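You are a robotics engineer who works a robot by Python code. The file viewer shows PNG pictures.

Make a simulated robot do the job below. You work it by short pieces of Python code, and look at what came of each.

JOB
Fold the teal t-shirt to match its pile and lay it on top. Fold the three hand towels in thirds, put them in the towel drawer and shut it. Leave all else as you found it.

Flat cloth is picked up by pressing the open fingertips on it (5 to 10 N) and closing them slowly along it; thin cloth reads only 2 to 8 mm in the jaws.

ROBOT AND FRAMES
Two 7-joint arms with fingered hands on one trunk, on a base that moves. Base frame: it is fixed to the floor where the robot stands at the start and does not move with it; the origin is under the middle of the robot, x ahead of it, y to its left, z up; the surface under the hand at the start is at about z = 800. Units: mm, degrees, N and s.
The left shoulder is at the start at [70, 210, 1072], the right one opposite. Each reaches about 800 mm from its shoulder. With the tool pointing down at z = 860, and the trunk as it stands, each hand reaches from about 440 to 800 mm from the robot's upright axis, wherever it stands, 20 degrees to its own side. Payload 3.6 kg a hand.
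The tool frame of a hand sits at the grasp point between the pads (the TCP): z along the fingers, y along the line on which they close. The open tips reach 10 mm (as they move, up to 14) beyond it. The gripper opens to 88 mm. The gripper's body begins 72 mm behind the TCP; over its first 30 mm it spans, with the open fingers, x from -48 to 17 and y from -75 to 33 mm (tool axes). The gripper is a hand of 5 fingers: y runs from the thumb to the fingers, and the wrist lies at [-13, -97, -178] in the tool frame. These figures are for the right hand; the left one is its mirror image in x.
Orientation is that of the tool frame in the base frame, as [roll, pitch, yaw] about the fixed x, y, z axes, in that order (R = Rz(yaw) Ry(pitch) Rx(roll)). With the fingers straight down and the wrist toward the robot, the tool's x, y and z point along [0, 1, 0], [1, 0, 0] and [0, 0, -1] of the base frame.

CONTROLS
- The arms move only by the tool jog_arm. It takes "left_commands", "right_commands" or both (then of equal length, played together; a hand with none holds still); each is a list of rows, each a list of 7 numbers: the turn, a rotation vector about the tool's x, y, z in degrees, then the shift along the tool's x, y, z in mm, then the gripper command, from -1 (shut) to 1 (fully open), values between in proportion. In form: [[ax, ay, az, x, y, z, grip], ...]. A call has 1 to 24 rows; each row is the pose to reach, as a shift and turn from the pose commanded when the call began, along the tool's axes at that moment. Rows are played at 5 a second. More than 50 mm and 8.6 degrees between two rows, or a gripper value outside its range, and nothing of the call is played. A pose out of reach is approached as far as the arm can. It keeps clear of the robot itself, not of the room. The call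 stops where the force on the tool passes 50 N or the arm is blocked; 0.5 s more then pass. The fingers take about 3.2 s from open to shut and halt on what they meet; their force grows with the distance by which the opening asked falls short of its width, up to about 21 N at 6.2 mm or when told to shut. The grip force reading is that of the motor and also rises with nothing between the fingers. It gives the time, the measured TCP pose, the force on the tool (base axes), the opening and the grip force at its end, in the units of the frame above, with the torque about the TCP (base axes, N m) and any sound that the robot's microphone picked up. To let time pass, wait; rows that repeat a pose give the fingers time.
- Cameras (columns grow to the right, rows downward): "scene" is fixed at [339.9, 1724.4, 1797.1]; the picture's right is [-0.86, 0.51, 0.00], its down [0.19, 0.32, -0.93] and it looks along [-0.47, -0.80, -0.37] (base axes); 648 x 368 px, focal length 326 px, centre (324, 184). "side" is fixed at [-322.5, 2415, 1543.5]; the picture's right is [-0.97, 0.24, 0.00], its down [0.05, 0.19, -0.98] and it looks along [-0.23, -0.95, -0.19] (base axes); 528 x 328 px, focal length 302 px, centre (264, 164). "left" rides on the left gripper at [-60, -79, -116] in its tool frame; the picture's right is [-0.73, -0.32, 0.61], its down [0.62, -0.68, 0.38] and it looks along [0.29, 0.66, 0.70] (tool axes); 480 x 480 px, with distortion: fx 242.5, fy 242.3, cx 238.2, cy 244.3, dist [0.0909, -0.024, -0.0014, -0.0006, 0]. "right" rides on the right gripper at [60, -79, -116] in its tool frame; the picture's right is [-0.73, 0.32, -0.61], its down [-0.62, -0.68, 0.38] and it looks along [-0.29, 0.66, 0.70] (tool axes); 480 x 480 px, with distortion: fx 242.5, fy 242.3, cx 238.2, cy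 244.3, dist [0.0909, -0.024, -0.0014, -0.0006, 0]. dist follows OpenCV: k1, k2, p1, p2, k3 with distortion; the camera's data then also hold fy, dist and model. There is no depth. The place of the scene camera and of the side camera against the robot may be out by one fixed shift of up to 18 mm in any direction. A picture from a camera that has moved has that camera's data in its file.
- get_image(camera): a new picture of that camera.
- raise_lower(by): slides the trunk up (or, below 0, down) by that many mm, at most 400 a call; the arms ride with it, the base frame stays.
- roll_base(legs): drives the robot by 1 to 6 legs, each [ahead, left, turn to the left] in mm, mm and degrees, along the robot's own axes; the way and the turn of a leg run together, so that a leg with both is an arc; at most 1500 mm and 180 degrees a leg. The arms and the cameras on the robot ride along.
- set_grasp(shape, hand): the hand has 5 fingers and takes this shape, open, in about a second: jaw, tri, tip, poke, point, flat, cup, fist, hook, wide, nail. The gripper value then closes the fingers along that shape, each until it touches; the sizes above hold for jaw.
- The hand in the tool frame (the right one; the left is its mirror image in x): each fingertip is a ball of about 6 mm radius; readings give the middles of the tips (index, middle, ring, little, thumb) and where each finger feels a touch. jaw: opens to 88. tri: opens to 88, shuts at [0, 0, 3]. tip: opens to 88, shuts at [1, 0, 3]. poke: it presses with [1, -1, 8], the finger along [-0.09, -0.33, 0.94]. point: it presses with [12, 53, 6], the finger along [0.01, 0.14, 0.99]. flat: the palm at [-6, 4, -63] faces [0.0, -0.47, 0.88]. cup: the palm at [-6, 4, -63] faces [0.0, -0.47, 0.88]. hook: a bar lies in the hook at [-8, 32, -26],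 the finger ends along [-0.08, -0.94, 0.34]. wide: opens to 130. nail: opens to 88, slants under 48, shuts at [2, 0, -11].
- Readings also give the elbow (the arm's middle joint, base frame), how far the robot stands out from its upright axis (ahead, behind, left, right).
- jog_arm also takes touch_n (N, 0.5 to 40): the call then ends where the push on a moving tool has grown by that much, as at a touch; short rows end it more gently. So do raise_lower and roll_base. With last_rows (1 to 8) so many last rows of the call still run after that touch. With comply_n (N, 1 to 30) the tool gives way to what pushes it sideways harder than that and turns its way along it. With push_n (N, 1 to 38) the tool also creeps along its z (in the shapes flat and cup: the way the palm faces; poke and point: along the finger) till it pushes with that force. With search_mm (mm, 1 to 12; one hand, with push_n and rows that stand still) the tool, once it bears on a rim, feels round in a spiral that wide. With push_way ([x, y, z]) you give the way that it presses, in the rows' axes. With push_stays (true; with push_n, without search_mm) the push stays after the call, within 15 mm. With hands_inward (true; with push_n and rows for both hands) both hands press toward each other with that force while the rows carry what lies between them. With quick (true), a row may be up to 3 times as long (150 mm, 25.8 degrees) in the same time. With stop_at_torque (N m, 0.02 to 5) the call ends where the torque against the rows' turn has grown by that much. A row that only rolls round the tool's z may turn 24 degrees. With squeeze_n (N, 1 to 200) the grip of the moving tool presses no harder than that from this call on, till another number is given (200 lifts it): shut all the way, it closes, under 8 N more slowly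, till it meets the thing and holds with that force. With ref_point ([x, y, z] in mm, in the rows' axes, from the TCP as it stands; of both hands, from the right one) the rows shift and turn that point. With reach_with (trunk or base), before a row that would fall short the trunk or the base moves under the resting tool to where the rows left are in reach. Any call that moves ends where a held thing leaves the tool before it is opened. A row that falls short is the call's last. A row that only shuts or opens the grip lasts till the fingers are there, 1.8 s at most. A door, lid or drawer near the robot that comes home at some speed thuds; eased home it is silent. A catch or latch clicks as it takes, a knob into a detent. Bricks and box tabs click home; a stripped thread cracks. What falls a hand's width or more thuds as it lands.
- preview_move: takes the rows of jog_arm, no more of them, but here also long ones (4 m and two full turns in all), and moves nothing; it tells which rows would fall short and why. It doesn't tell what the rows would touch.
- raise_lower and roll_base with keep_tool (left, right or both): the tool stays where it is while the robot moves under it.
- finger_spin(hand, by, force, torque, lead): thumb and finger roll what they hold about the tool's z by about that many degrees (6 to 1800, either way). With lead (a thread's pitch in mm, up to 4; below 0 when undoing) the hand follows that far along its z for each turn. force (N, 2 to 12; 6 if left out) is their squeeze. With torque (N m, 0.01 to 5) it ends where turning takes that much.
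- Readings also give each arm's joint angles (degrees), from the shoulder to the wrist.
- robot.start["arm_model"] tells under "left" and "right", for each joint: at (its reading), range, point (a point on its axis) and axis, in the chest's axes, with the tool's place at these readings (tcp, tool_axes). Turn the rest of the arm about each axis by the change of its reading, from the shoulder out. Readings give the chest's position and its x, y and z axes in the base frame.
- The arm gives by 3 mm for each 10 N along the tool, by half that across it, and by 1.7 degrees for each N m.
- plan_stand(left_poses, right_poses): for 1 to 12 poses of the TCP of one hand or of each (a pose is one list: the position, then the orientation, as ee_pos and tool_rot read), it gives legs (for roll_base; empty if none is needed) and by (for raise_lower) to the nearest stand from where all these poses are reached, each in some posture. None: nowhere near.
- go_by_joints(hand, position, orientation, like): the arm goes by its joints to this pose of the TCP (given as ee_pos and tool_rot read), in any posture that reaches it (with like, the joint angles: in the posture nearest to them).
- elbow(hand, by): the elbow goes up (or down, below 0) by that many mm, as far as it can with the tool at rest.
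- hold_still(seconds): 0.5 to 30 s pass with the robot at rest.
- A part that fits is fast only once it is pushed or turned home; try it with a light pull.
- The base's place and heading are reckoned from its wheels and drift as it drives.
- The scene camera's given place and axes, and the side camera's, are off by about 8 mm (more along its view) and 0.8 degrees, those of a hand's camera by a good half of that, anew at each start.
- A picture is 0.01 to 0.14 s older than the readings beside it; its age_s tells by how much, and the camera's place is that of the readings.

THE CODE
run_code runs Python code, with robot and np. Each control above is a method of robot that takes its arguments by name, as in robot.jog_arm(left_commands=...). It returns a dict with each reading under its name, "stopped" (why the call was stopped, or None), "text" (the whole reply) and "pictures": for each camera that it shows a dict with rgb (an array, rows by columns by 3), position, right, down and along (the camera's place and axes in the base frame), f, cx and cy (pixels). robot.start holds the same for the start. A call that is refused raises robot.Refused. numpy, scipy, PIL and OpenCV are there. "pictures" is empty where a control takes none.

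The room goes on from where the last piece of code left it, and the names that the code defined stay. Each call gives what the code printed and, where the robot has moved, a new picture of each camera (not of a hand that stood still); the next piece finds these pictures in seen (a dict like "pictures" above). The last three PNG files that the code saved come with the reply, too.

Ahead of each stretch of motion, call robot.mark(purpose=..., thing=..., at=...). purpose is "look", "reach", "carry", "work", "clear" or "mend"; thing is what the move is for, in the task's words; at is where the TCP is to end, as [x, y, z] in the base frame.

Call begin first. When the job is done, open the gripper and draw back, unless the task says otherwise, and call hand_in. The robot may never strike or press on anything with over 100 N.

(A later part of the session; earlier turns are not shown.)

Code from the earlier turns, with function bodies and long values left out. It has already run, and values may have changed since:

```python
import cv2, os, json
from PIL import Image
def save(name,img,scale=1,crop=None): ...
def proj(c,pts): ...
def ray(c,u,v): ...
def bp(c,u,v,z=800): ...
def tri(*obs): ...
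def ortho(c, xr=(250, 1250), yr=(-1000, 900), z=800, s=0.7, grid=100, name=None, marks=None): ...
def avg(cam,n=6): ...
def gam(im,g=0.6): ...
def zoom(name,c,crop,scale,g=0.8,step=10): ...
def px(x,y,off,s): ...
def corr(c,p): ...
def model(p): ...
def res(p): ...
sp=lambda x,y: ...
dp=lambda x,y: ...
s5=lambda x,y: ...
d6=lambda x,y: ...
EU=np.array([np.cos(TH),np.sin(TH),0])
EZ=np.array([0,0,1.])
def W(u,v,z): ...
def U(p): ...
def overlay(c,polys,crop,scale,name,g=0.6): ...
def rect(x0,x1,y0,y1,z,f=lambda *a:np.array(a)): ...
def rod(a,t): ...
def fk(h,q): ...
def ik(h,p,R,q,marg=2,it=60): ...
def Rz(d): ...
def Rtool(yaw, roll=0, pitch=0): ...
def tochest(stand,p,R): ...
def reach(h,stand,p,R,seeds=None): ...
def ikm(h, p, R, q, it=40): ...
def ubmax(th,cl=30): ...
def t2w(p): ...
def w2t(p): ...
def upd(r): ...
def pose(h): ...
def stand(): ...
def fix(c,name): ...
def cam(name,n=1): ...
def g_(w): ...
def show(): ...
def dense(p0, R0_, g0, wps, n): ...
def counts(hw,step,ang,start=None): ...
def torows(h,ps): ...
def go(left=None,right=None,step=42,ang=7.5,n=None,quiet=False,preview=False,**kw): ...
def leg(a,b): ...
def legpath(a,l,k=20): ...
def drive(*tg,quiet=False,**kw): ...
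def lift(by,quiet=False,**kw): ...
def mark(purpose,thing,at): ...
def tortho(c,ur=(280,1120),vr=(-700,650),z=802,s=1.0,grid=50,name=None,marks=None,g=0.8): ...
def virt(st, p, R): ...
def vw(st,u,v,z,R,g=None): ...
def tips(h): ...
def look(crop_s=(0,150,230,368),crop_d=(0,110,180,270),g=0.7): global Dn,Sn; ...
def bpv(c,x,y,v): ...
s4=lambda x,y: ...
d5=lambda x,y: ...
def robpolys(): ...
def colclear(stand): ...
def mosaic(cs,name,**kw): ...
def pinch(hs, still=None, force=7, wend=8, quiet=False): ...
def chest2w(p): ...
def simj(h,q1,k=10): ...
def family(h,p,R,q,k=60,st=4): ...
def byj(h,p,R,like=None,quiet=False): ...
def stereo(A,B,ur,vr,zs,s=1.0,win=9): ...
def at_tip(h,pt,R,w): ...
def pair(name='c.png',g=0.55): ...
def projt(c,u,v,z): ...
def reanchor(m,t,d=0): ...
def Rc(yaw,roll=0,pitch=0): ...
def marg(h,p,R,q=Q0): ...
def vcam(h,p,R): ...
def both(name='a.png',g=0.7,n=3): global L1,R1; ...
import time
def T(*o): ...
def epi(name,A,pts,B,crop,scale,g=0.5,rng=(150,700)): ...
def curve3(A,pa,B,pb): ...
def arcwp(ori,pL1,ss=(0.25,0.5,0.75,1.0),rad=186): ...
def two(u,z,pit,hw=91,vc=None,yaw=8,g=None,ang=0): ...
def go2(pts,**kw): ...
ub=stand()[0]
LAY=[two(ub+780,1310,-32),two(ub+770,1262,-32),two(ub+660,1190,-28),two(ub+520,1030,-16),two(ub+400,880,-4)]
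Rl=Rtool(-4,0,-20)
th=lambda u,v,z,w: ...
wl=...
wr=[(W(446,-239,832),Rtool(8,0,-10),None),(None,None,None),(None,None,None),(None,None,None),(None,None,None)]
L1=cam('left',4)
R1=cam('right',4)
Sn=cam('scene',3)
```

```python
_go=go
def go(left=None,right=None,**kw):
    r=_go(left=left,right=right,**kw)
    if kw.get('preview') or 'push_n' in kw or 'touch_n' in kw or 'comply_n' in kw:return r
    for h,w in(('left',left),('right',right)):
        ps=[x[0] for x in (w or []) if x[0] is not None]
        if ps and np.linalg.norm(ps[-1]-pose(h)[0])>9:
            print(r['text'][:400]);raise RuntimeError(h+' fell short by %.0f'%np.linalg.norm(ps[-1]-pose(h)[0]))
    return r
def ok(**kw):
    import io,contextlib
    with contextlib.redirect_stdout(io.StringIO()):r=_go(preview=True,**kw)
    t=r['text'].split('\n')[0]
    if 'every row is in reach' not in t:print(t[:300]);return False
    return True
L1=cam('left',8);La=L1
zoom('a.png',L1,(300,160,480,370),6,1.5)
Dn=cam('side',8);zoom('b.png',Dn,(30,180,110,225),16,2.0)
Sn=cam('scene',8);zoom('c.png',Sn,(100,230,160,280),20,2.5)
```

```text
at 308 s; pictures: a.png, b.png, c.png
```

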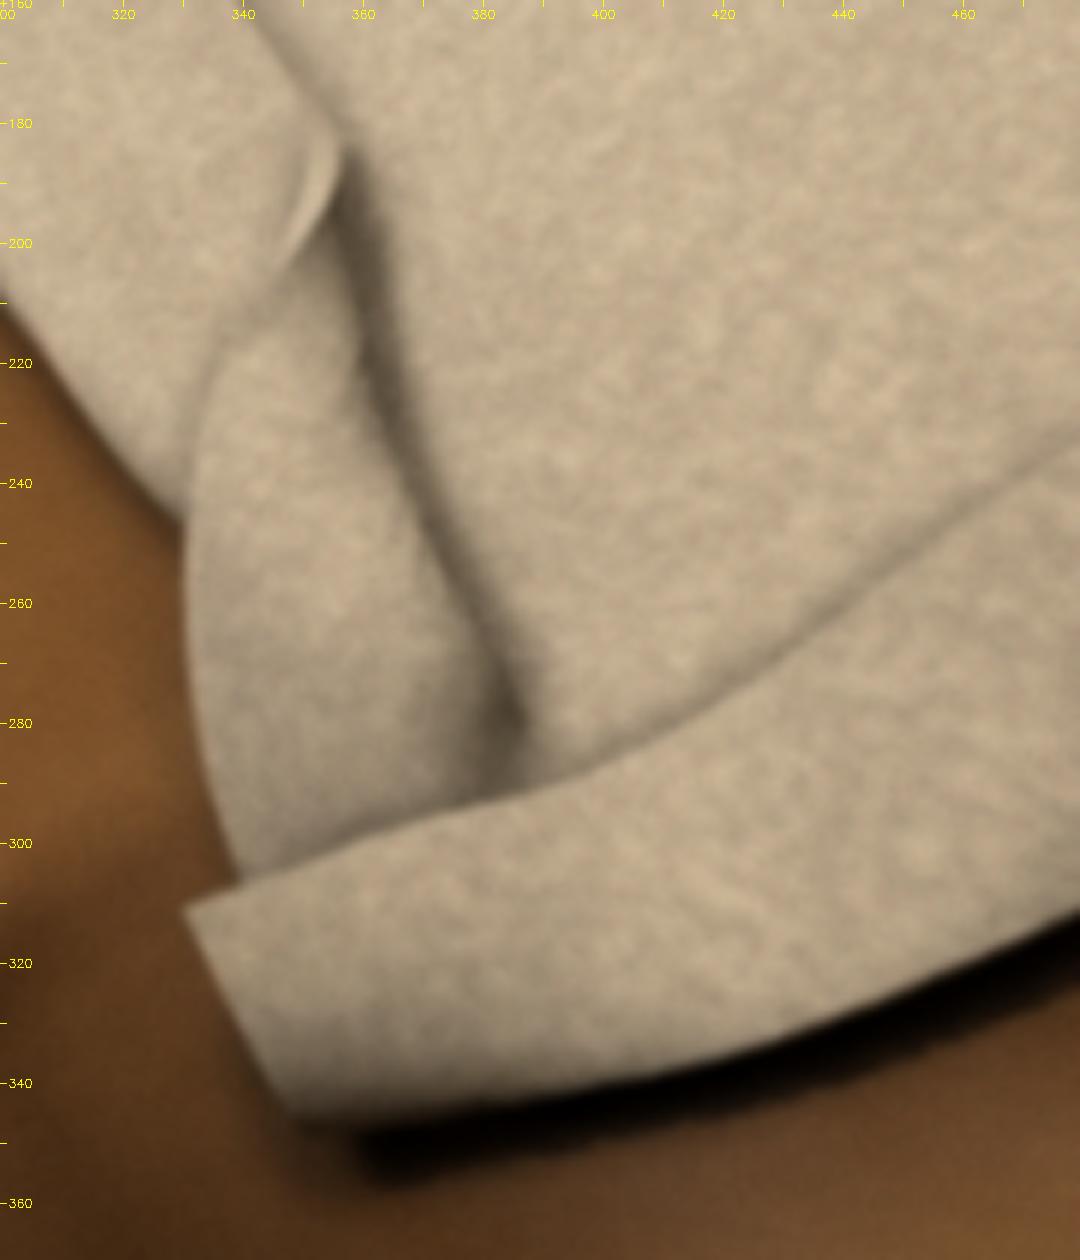

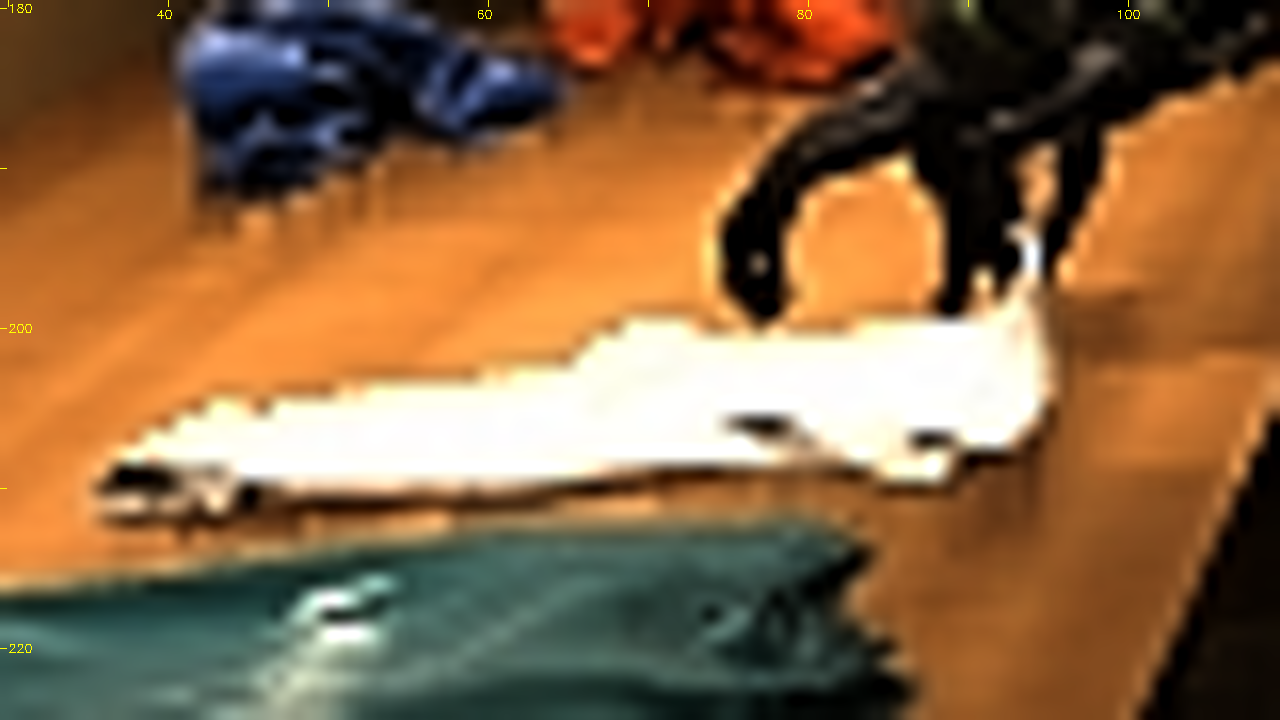

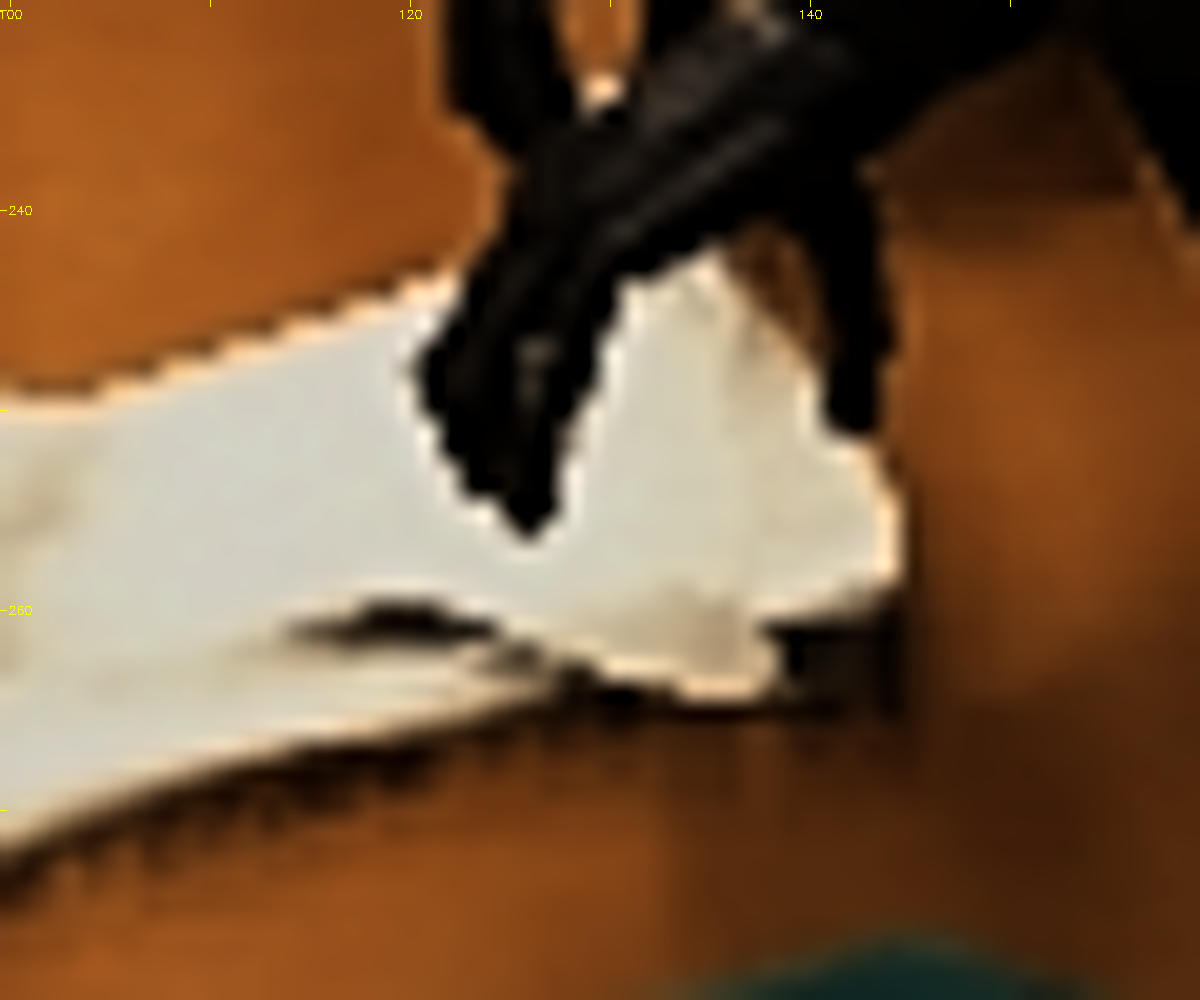

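```python
Rl=Rtool(-8,0,0);pg=W(441,-8,819)
mark('mend','hand towel (white)',pg)
s=stand();drive((s[0]-65,s[1]+20,0),keep_tool='right')
wl=[(pg+EZ*45,Rl,g_(68))]
if ok(left=wl+[(pg,None,None),(pg-EU*14,None,None)]):go(left=wl,n=[3])
L1=cam('left',4);zoom('a.png',L1,(150,120,480,450),3,1.2)
mosaic([La,L1],'b.png',ur=(370,570),vr=(-120,70),z=828,s=4,g=1.5,grid=20)
```

```text
t 309.8 stopped None stand [  -7.3 -130.1    0.  1222.3]
left [394.4  71.1 903.5] yaw -3 z [0.11, -0.01, -0.99] F [-0.2  0.3 -0.8] w 55.2 gf 0.1 q [82, 66, -120, 140, 11, -66, 96]
right [ 446.3 -239.9  831.5] yaw 8 z [0.17, 0.03, -0.99] F [-0.5  0.3 -0.1] w 0.0 gf 21.3 q [81, 37, -129, 119, 5, -65, 114]
t 311.3 stopped None stand [  -7.1 -130.1    0.  1222.2]
left [440.   -8.7 864.1] yaw -8 z [-0.0, 0.0, -1.0] F [-0.4  0.1  0.5] w 68.0 gf 0.0 q [80, 44, -117, 122, 24, -64, 95]
right [ 445.5 -239.7  831.9] yaw 8 z [0.17, 0.03, -0.99] F [-0.  -0.1  0. ] w 0.0 gf 21.0 q [81, 37, -129, 119, 4, -66, 114]
at 312 s; pictures: scene, left, side, a.png, b.png
```

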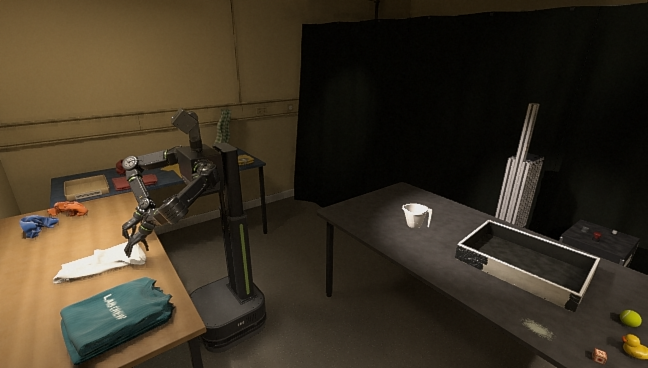

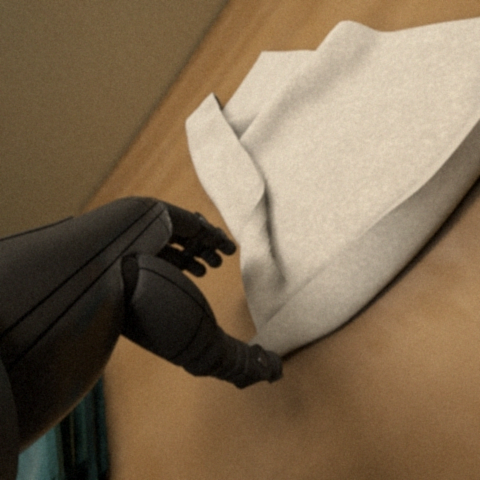

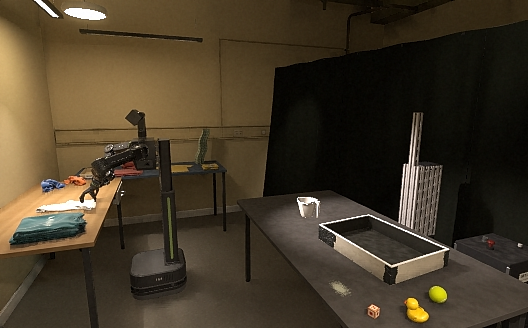

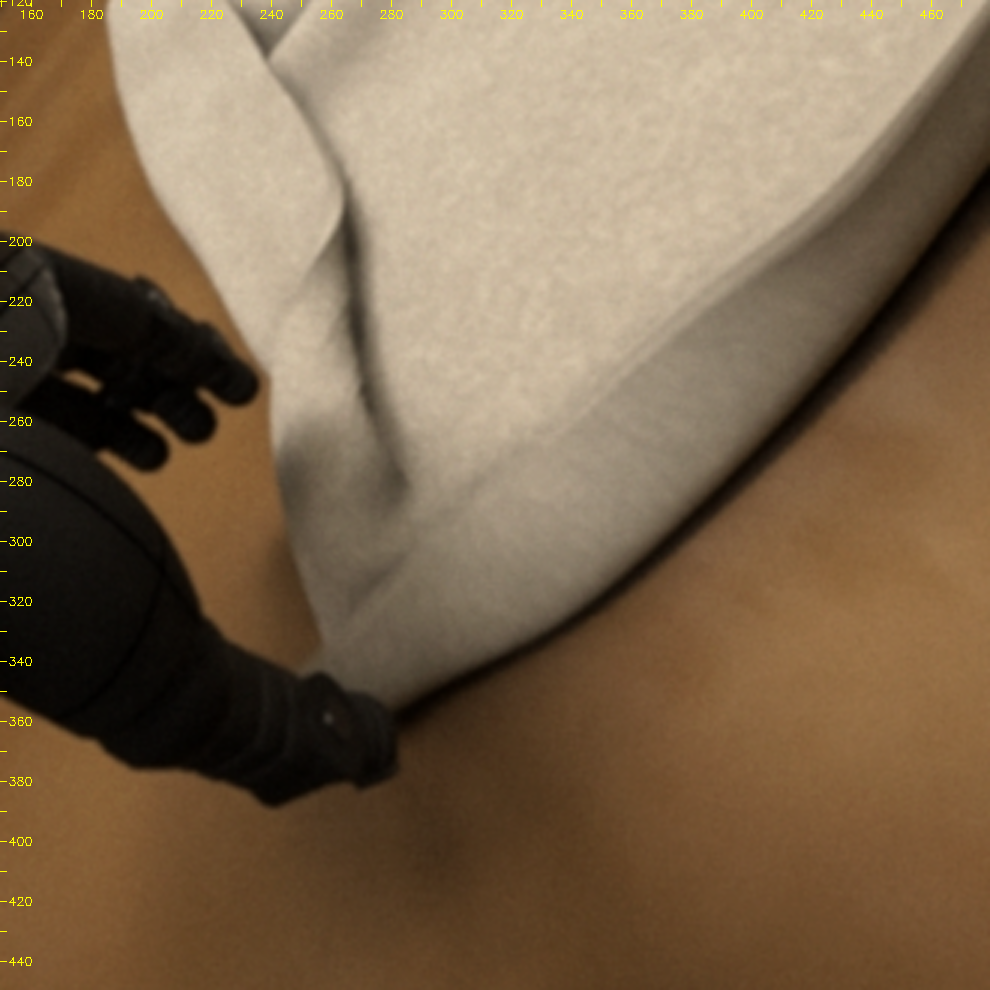

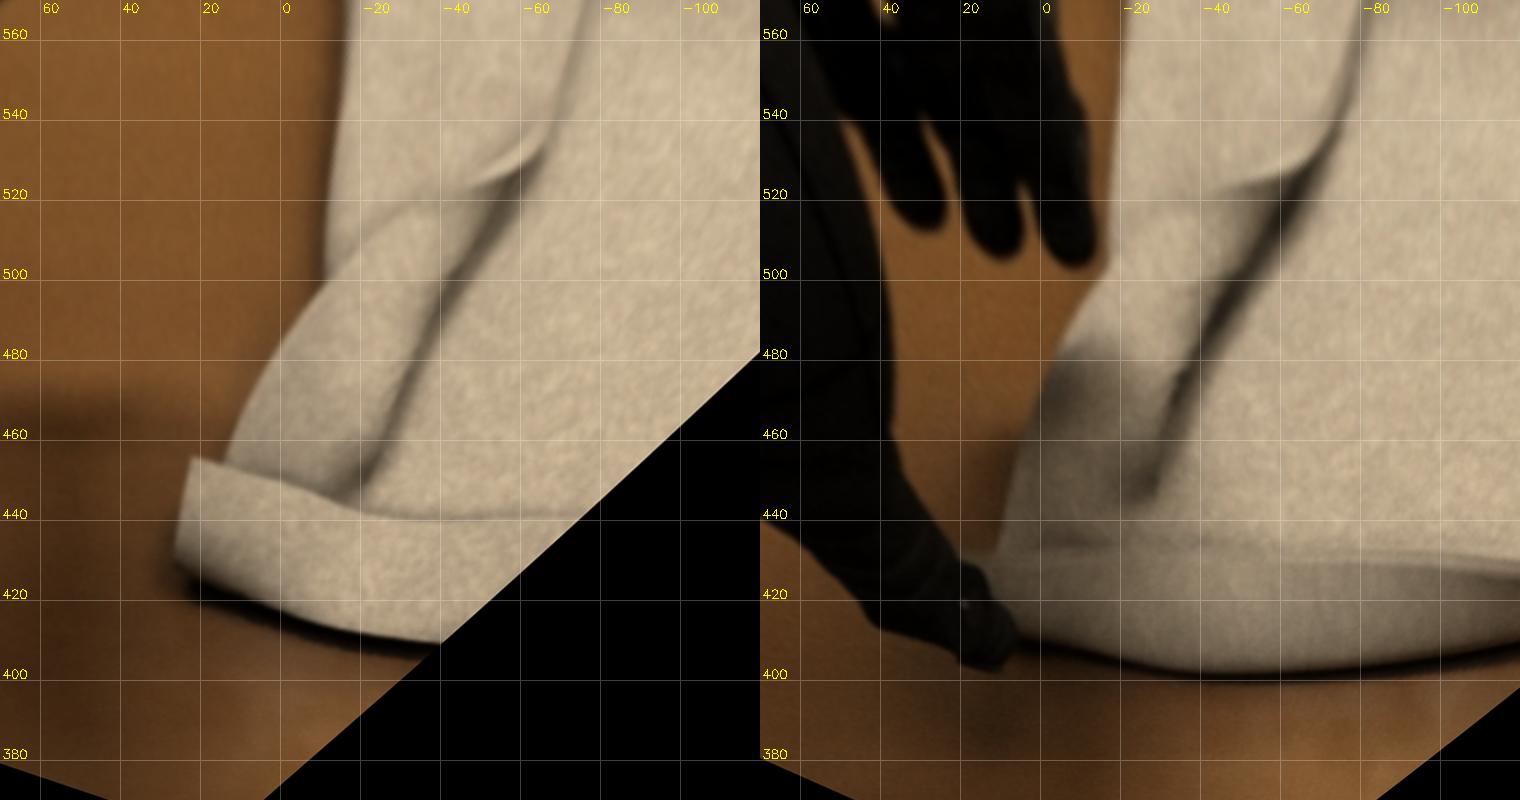

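```python
pg=W(424,-11,820)
wl=[(pg+EZ*25,None,g_(60)),(pg,None,g_(56)),(pg-EU*8,None,g_(14)),(pg-EU*9,None,-1),(None,None,-1)]
mark('mend','hand towel (white)',wl[-2][0])
if ok(left=wl):go(left=wl,n=[1,2,7,1,3])
both(g=1.0)
```

```text
t 315.0 stopped None stand [  -7.1 -130.1    0.  1221.9]
left [415.6 -10.7 820.5] yaw -8 z [-0.0, -0.0, -1.0] F [ 0.4 -0.2 -0.1] w 0.0 gf 20.8 q [74, 43, -119, 121, 15, -65, 100]
right [ 445.8 -239.9  831.7] yaw 8 z [0.17, 0.03, -0.99] F [-0.2 -0.1  0. ] w 0.0 gf 21.1 q [81, 37, -129, 119, 4, -66, 114]
at 315 s; pictures: scene, left, side, a.png
```

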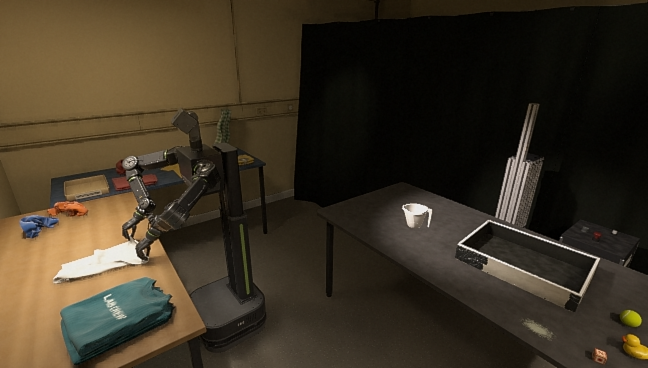

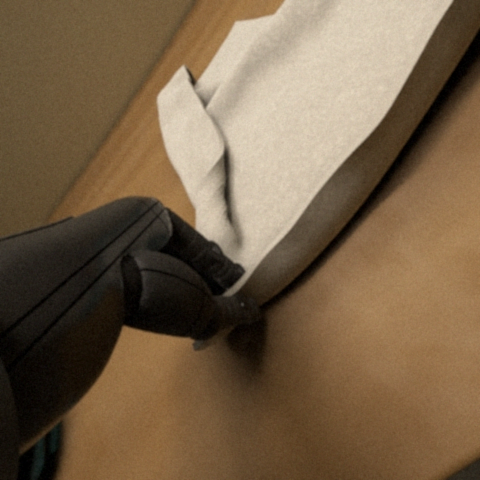

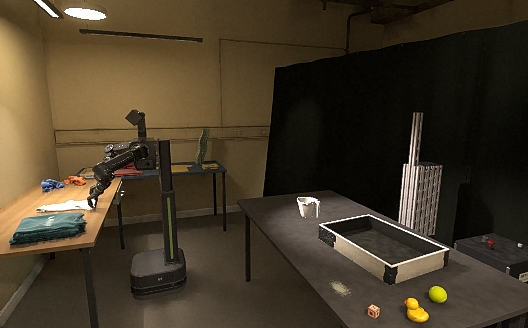

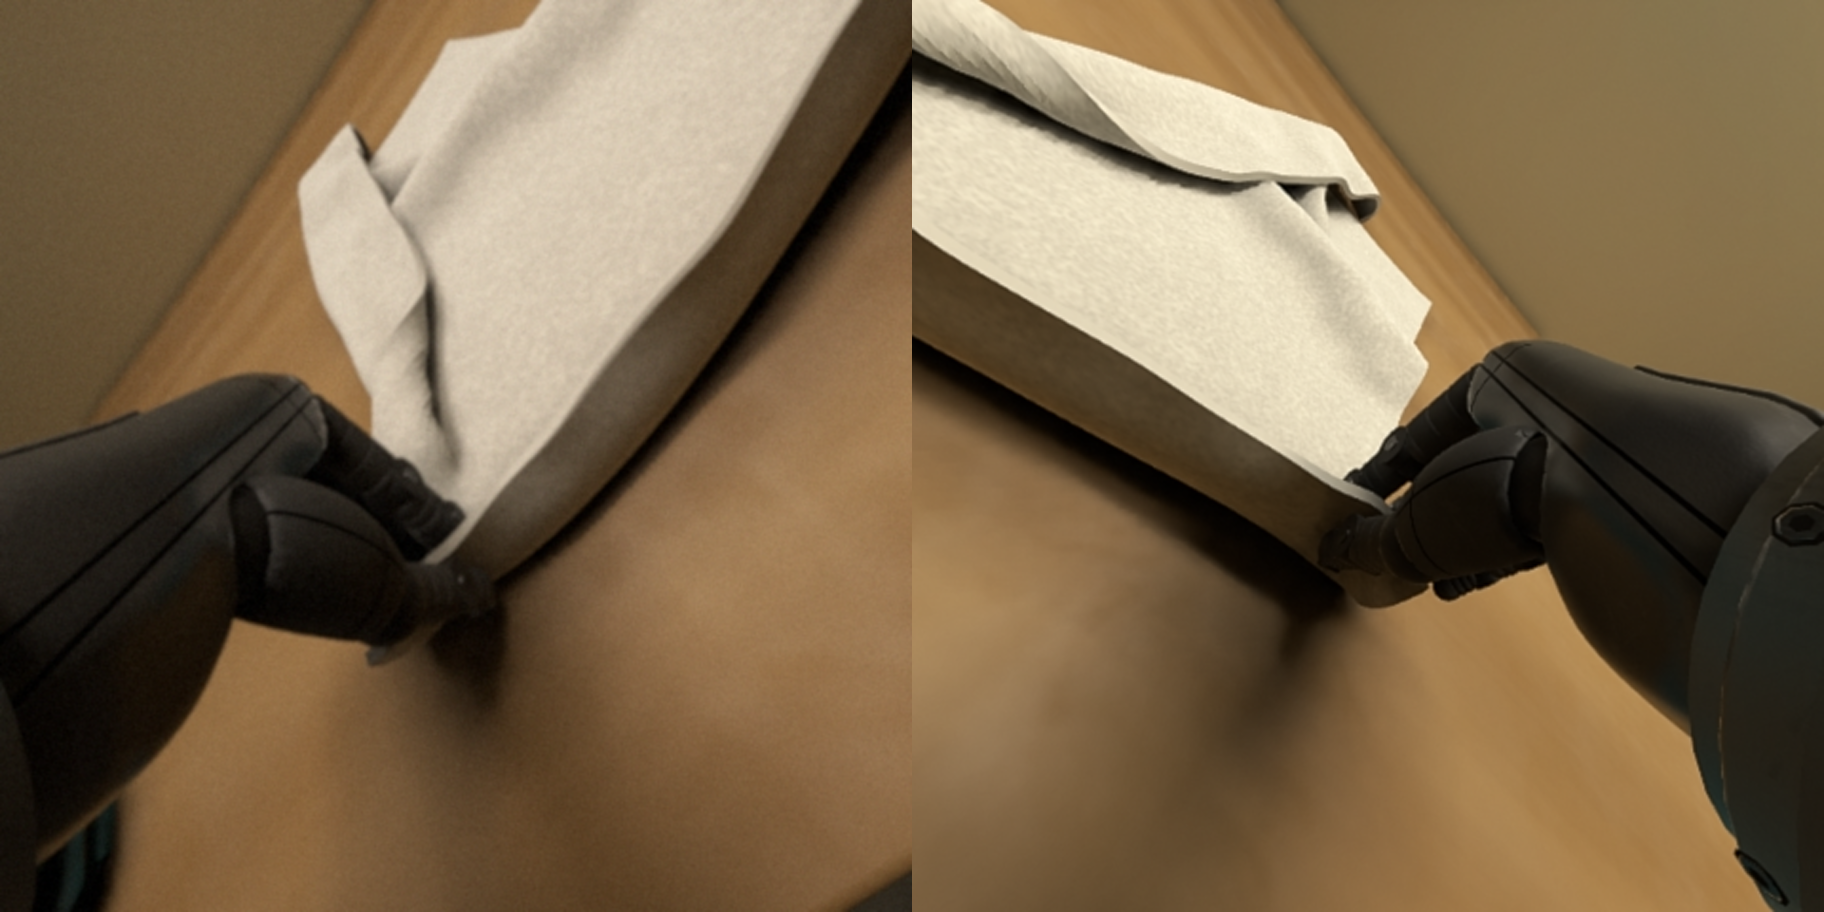

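```python
HW=116;ub=stand()[0]
UP=[two(ub+460,900,-6,HW,yaw=4),two(ub+600,1100,-18,HW,yaw=3),two(ub+770,1300,-32,HW,yaw=3)]
mark('mend','hand towel (white)',UP[-1][0][0])
def ok2(pts,**kw):return ok(left=[p[0] for p in pts],right=[p[1] for p in pts],**kw)
if ok2(UP):go2(UP,n=[3,7,8])
s=stand();drive((s[0]+135,-150,0))
time.sleep(2);both(g=0.6,n=1)
Sn=cam('scene',1);Dn=cam('side',1)
Image.fromarray(np.hstack([cv2.resize(gam(Sn['rgb'],0.8)[170:300,0:90],None,fx=7,fy=7,interpolation=cv2.INTER_CUBIC),cv2.resize(gam(Dn['rgb'],0.9)[125:216,0:70],None,fx=10,fy=10,interpolation=cv2.INTER_CUBIC)])).save('c.png')
```

```text
t 319.6 stopped None stand [  -7.1 -130.1    0.  1221.9]
left [ 762.3  -15.1 1301. ] yaw -3 z [0.53, -0.02, -0.85] F [ 1.1  0.8 -0.9] w 0.0 gf 21.2 q [110, 20, -93, 57, 58, -49, 48]
right [ 763.6 -245.6 1300.2] yaw 3 z [0.53, 0.03, -0.85] F [-0.6  0.7 -0.2] w 0.0 gf 20.8 q [115, 19, -103, 56, 65, -44, 50]
t 322.1 stopped None stand [ 129.  -149.    -0.5 1221.9]
left [ 899.1  -37.2 1301. ] yaw -3 z [0.53, -0.03, -0.85] F [ 1.3  0.6 -0.8] w 0.0 gf 20.3 q [110, 20, -93, 57, 58, -49, 48]
right [ 899.9 -268.  1300.1] yaw 3 z [0.53, 0.03, -0.85] F [-0.7  0.3  0. ] w 0.0 gf 20.5 q [115, 19, -103, 56, 65, -44, 50]
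at 326 s; pictures: scene, right, left, side, a.png, c.png
```

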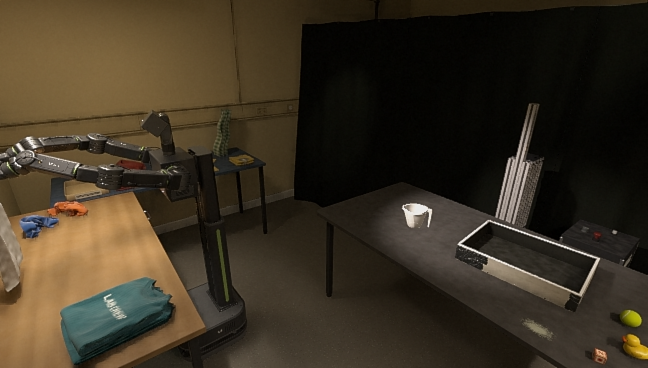

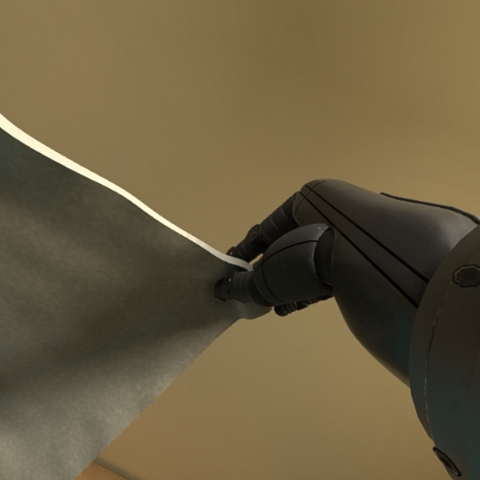

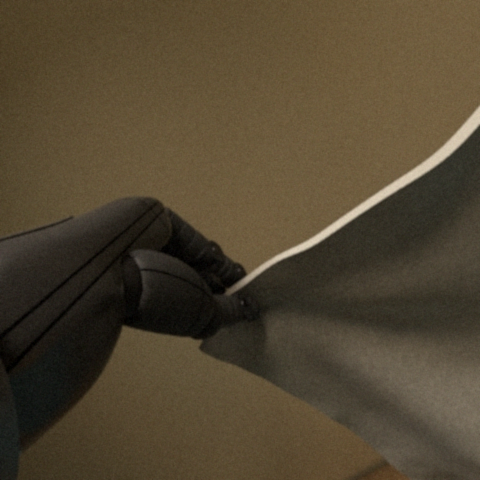

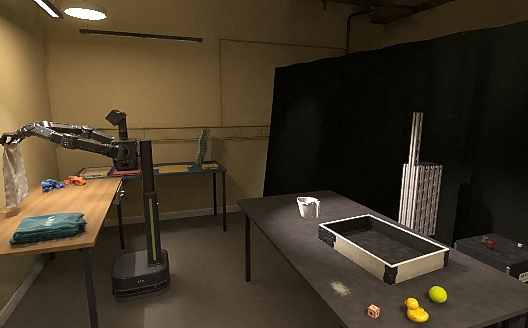

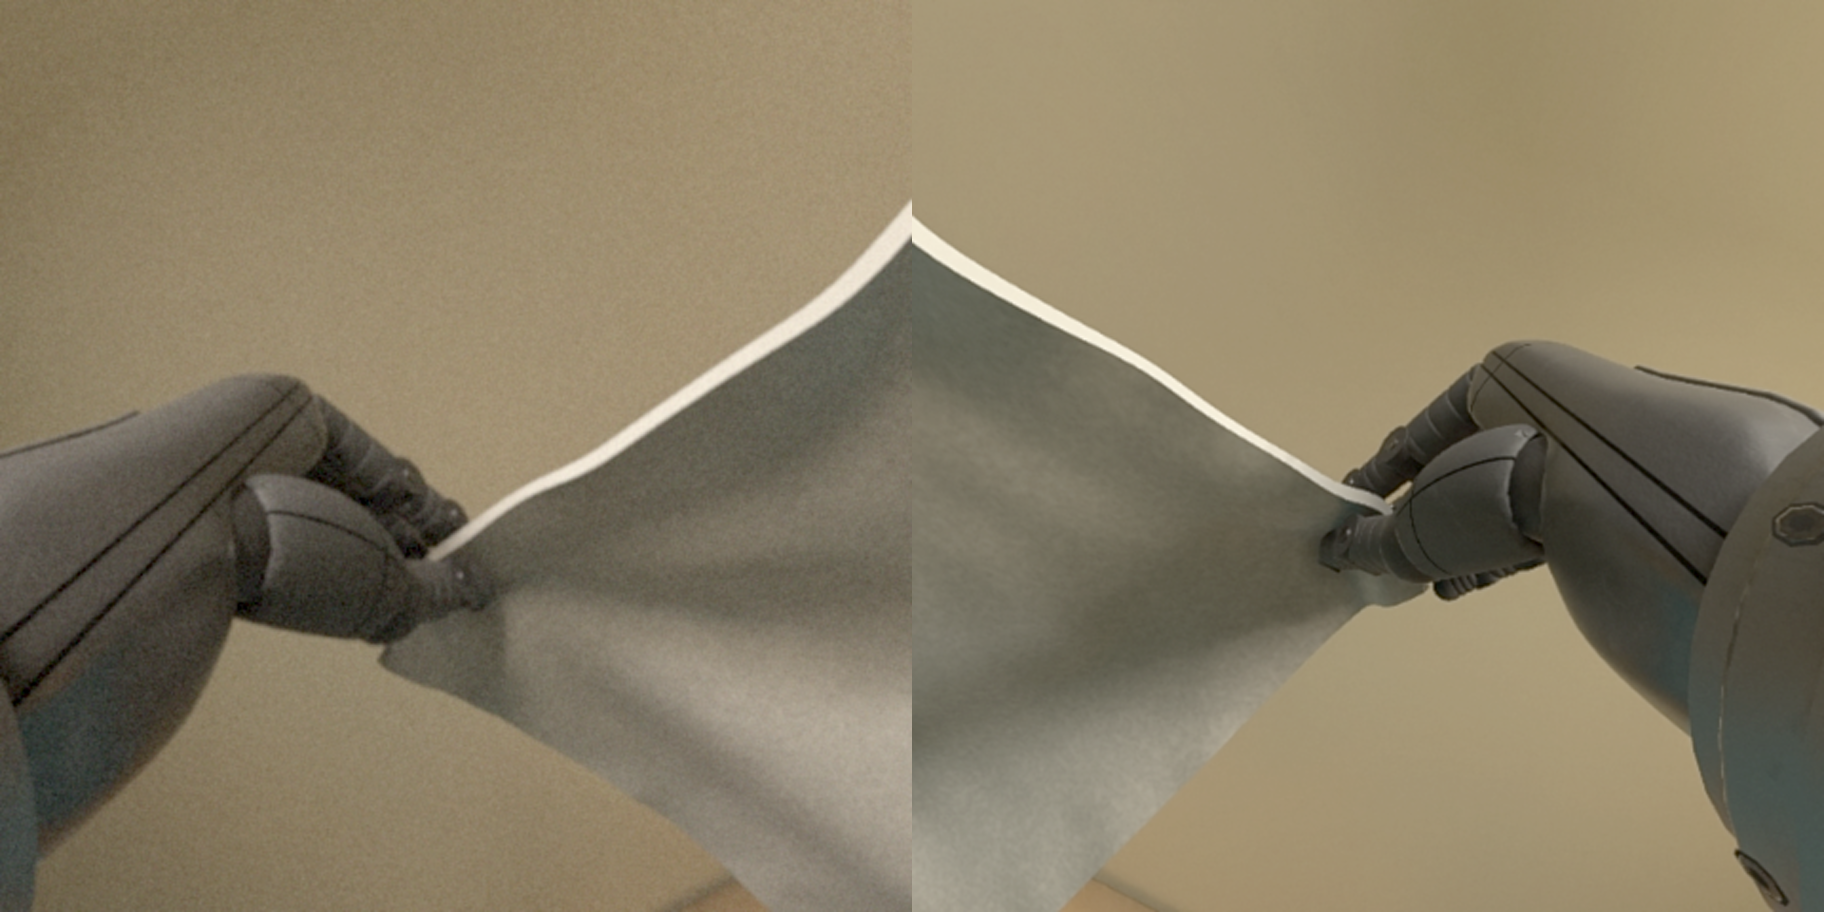

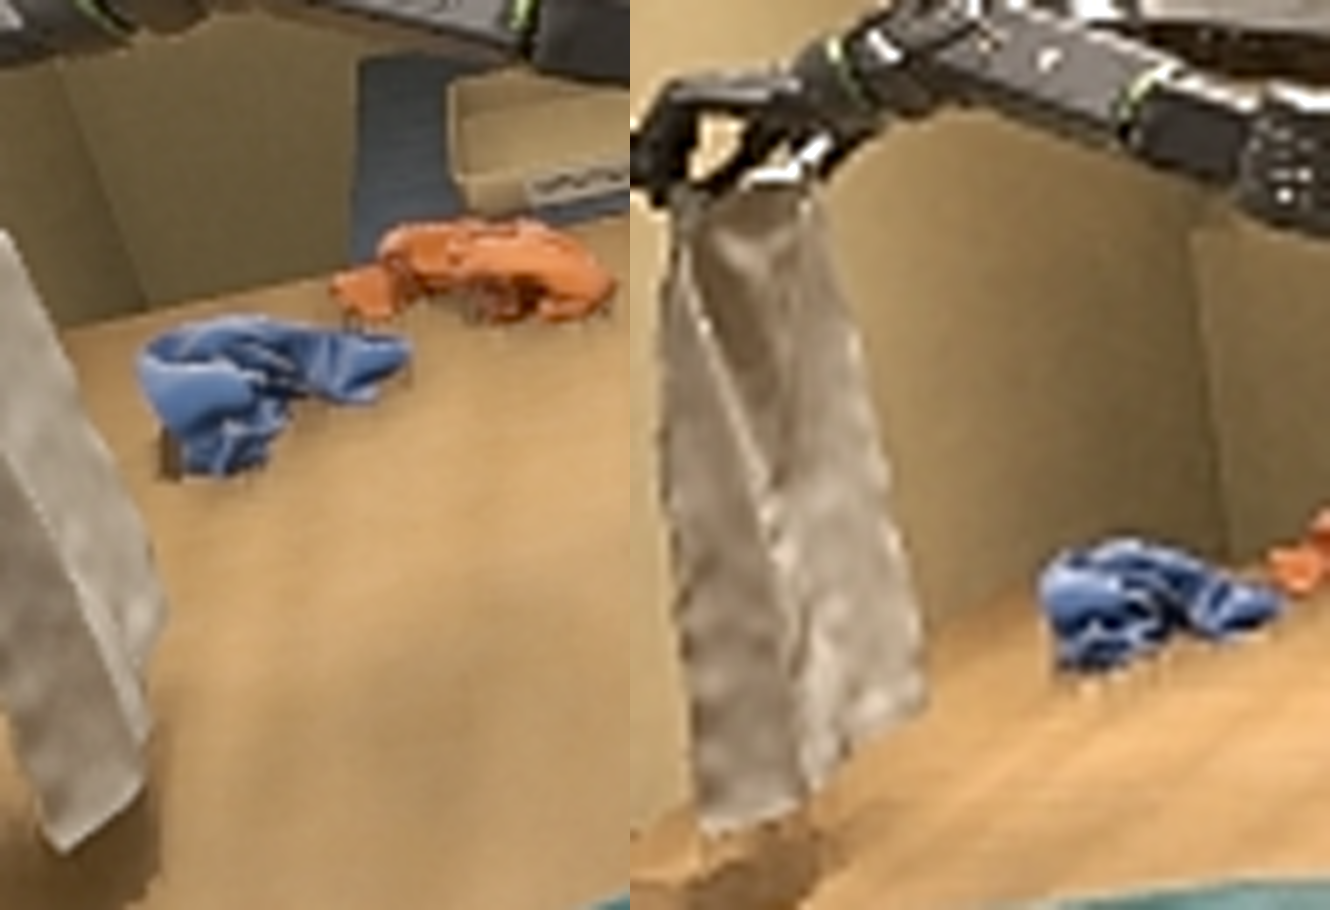

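```python
print(T((Sn,9,291),(Dn,7,208)),T((Sn,23,257),(Dn,29,196)))
HW=122;ub=stand()[0];vc=(U(pose('left')[0])[1]+U(pose('right')[0])[1])/2
mark('work','hand towel (white)',W(ub+770,vc+HW,1290))
go2([two(ub+770,1295,-32,HW,vc,yaw=0)],n=[2]);time.sleep(1);both(g=0.6,n=1)
Dn=cam('side',1);zoom('c.png',Dn,(0,125,70,216),10,0.9)
```

```text
(array([918.2,  11.2, 870.6]), array([0.1, 0.1])) (array([ 892.2, -290.9,  863.9]), array([2.5, 2.5]))
t 327.0 stopped None stand [ 129.  -149.    -0.5 1221.9]
left [ 900.1  -31.8 1294.9] yaw -0 z [0.53, -0.01, -0.85] F [ 1.  -3.  -0.2] w 0.0 gf 21.0 q [110, 20, -93, 58, 56, -51, 52]
right [ 899.5 -273.4 1294.5] yaw 0 z [0.53, 0.01, -0.85] F [-0.5  4.  -0.4] w 0.0 gf 21.1 q [115, 19, -104, 57, 62, -46, 54]
at 329 s; pictures: scene, right, left, side, a.png, c.png
```

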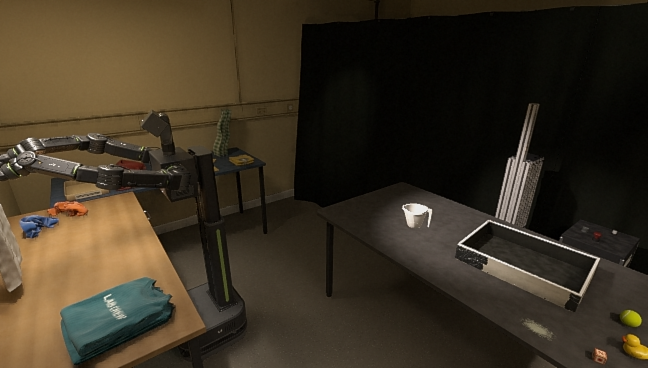

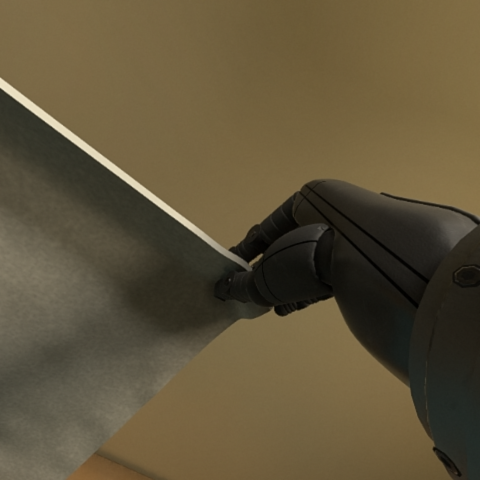

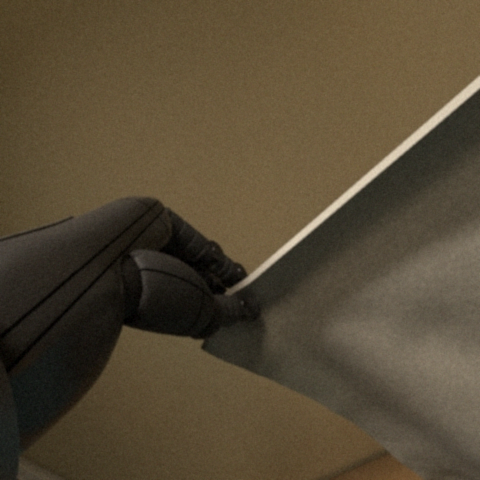

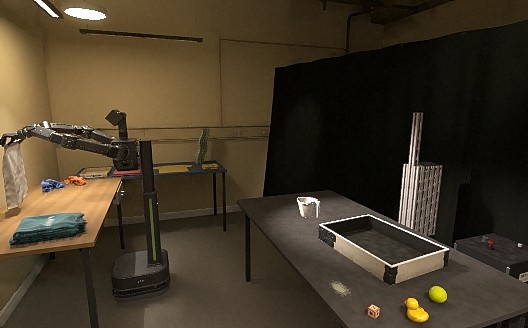

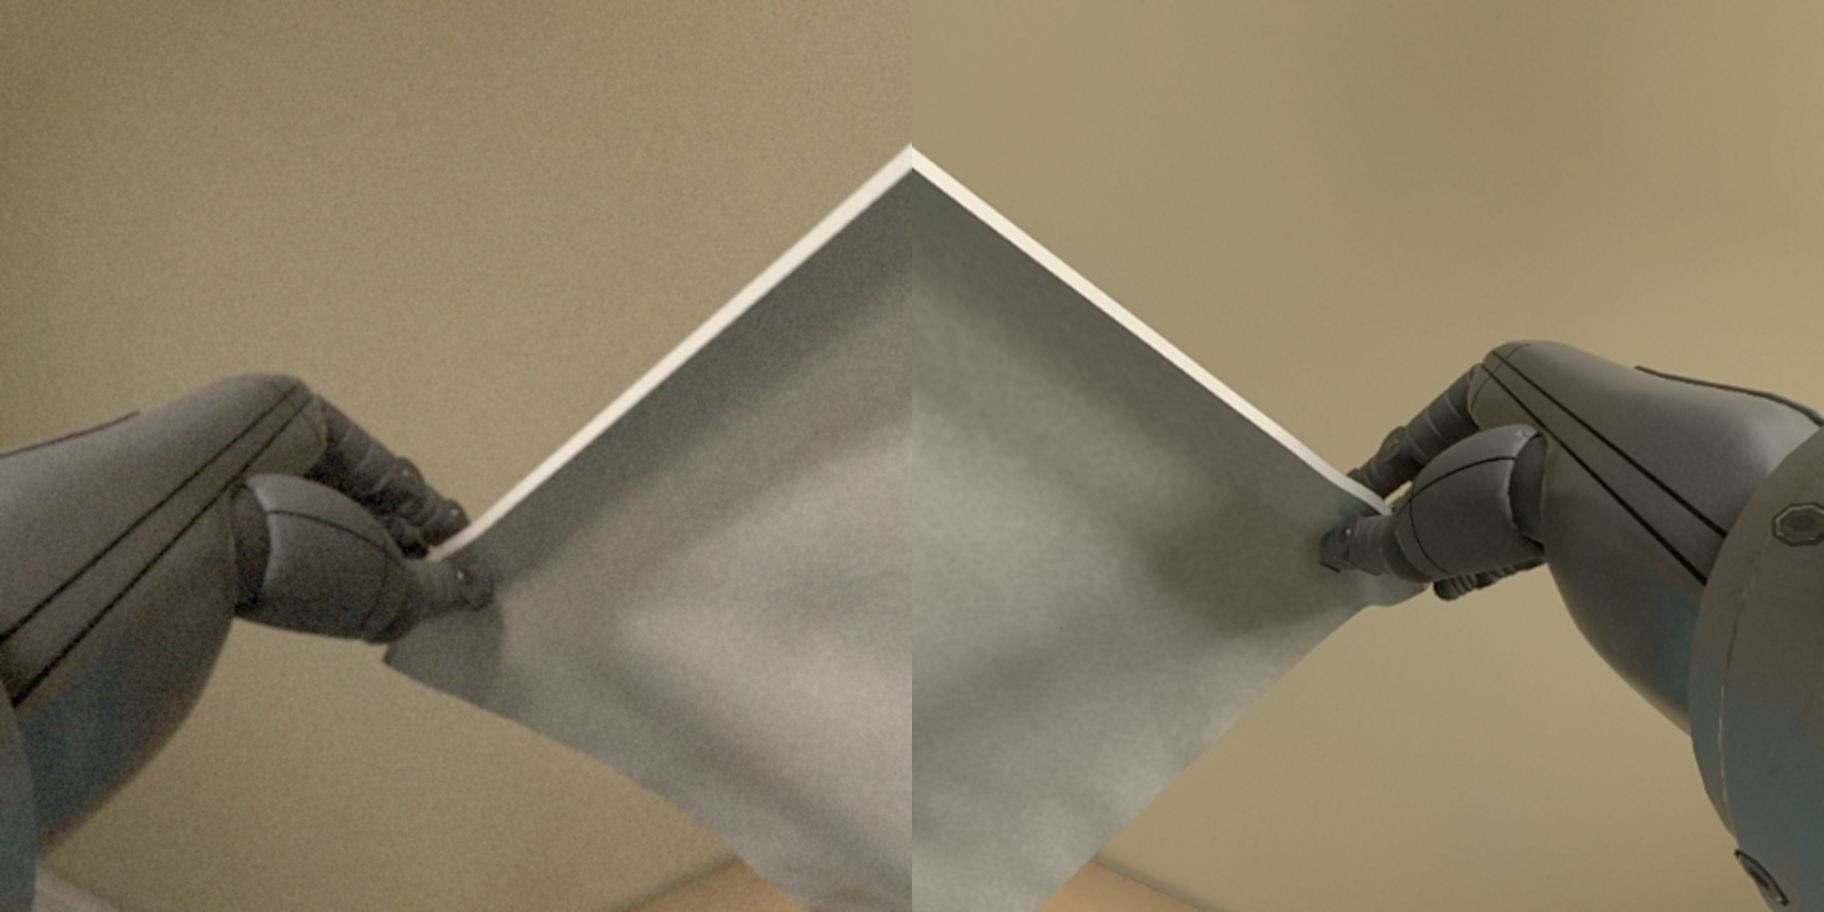

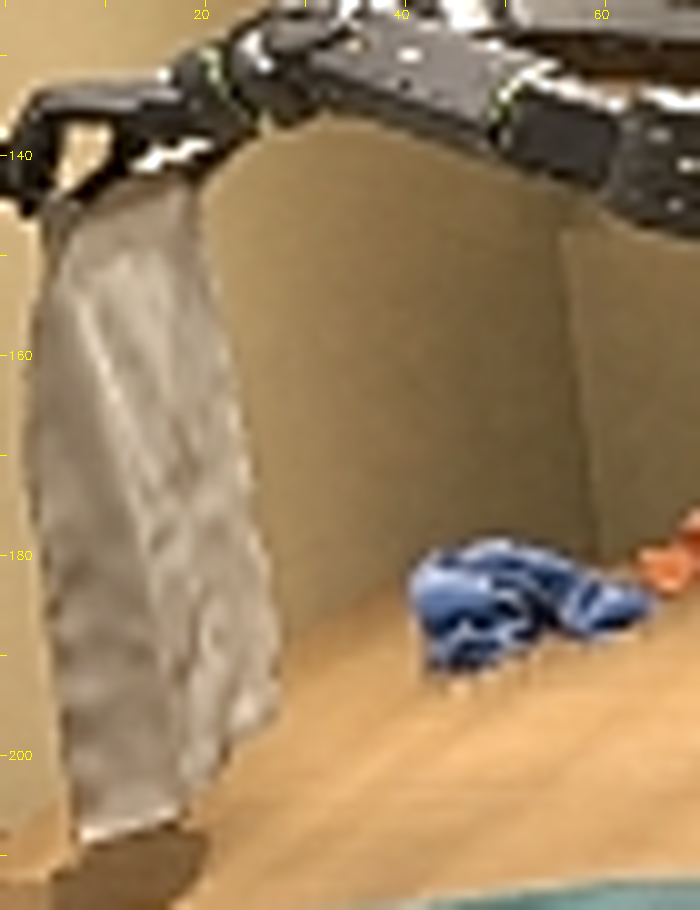

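```python
HW=120.5
LAY=[two(ub+752,1240,-32,HW,vc,0),two(ub+650,1192,-28,HW,vc,0),two(ub+540,1105,-18,HW,vc,0),two(ub+435,985,-6,HW,vc,0)]
mark('work','hand towel (white)',W(460,vc+HW,985))
if ok2(LAY):
    go2(LAY,n=[2,5,6,6],quiet=True)
    s=stand();drive((s[0]-105,s[1],0))
both(g=1.0,n=2)
Sn=cam('scene',2);zoom('c.png',Sn,(10,180,190,300),7,1.5)
```

```text
t 335.1 stopped None stand [  20.8 -149.6    0.  1221.8]
left [456.5 -30.6 984.4] yaw 1 z [0.11, -0.0, -0.99] F [-0.2 -2.6  0.5] w 0.0 gf 21.4 q [105, 42, -122, 138, 36, -77, 110]
right [ 459.5 -271.1  984.3] yaw 0 z [0.11, -0.0, -0.99] F [-0.2  2.7  0.1] w 0.0 gf 21.1 q [105, 43, -122, 138, 36, -76, 108]
at 336 s; pictures: scene, right, left, side, a.png, c.png
```

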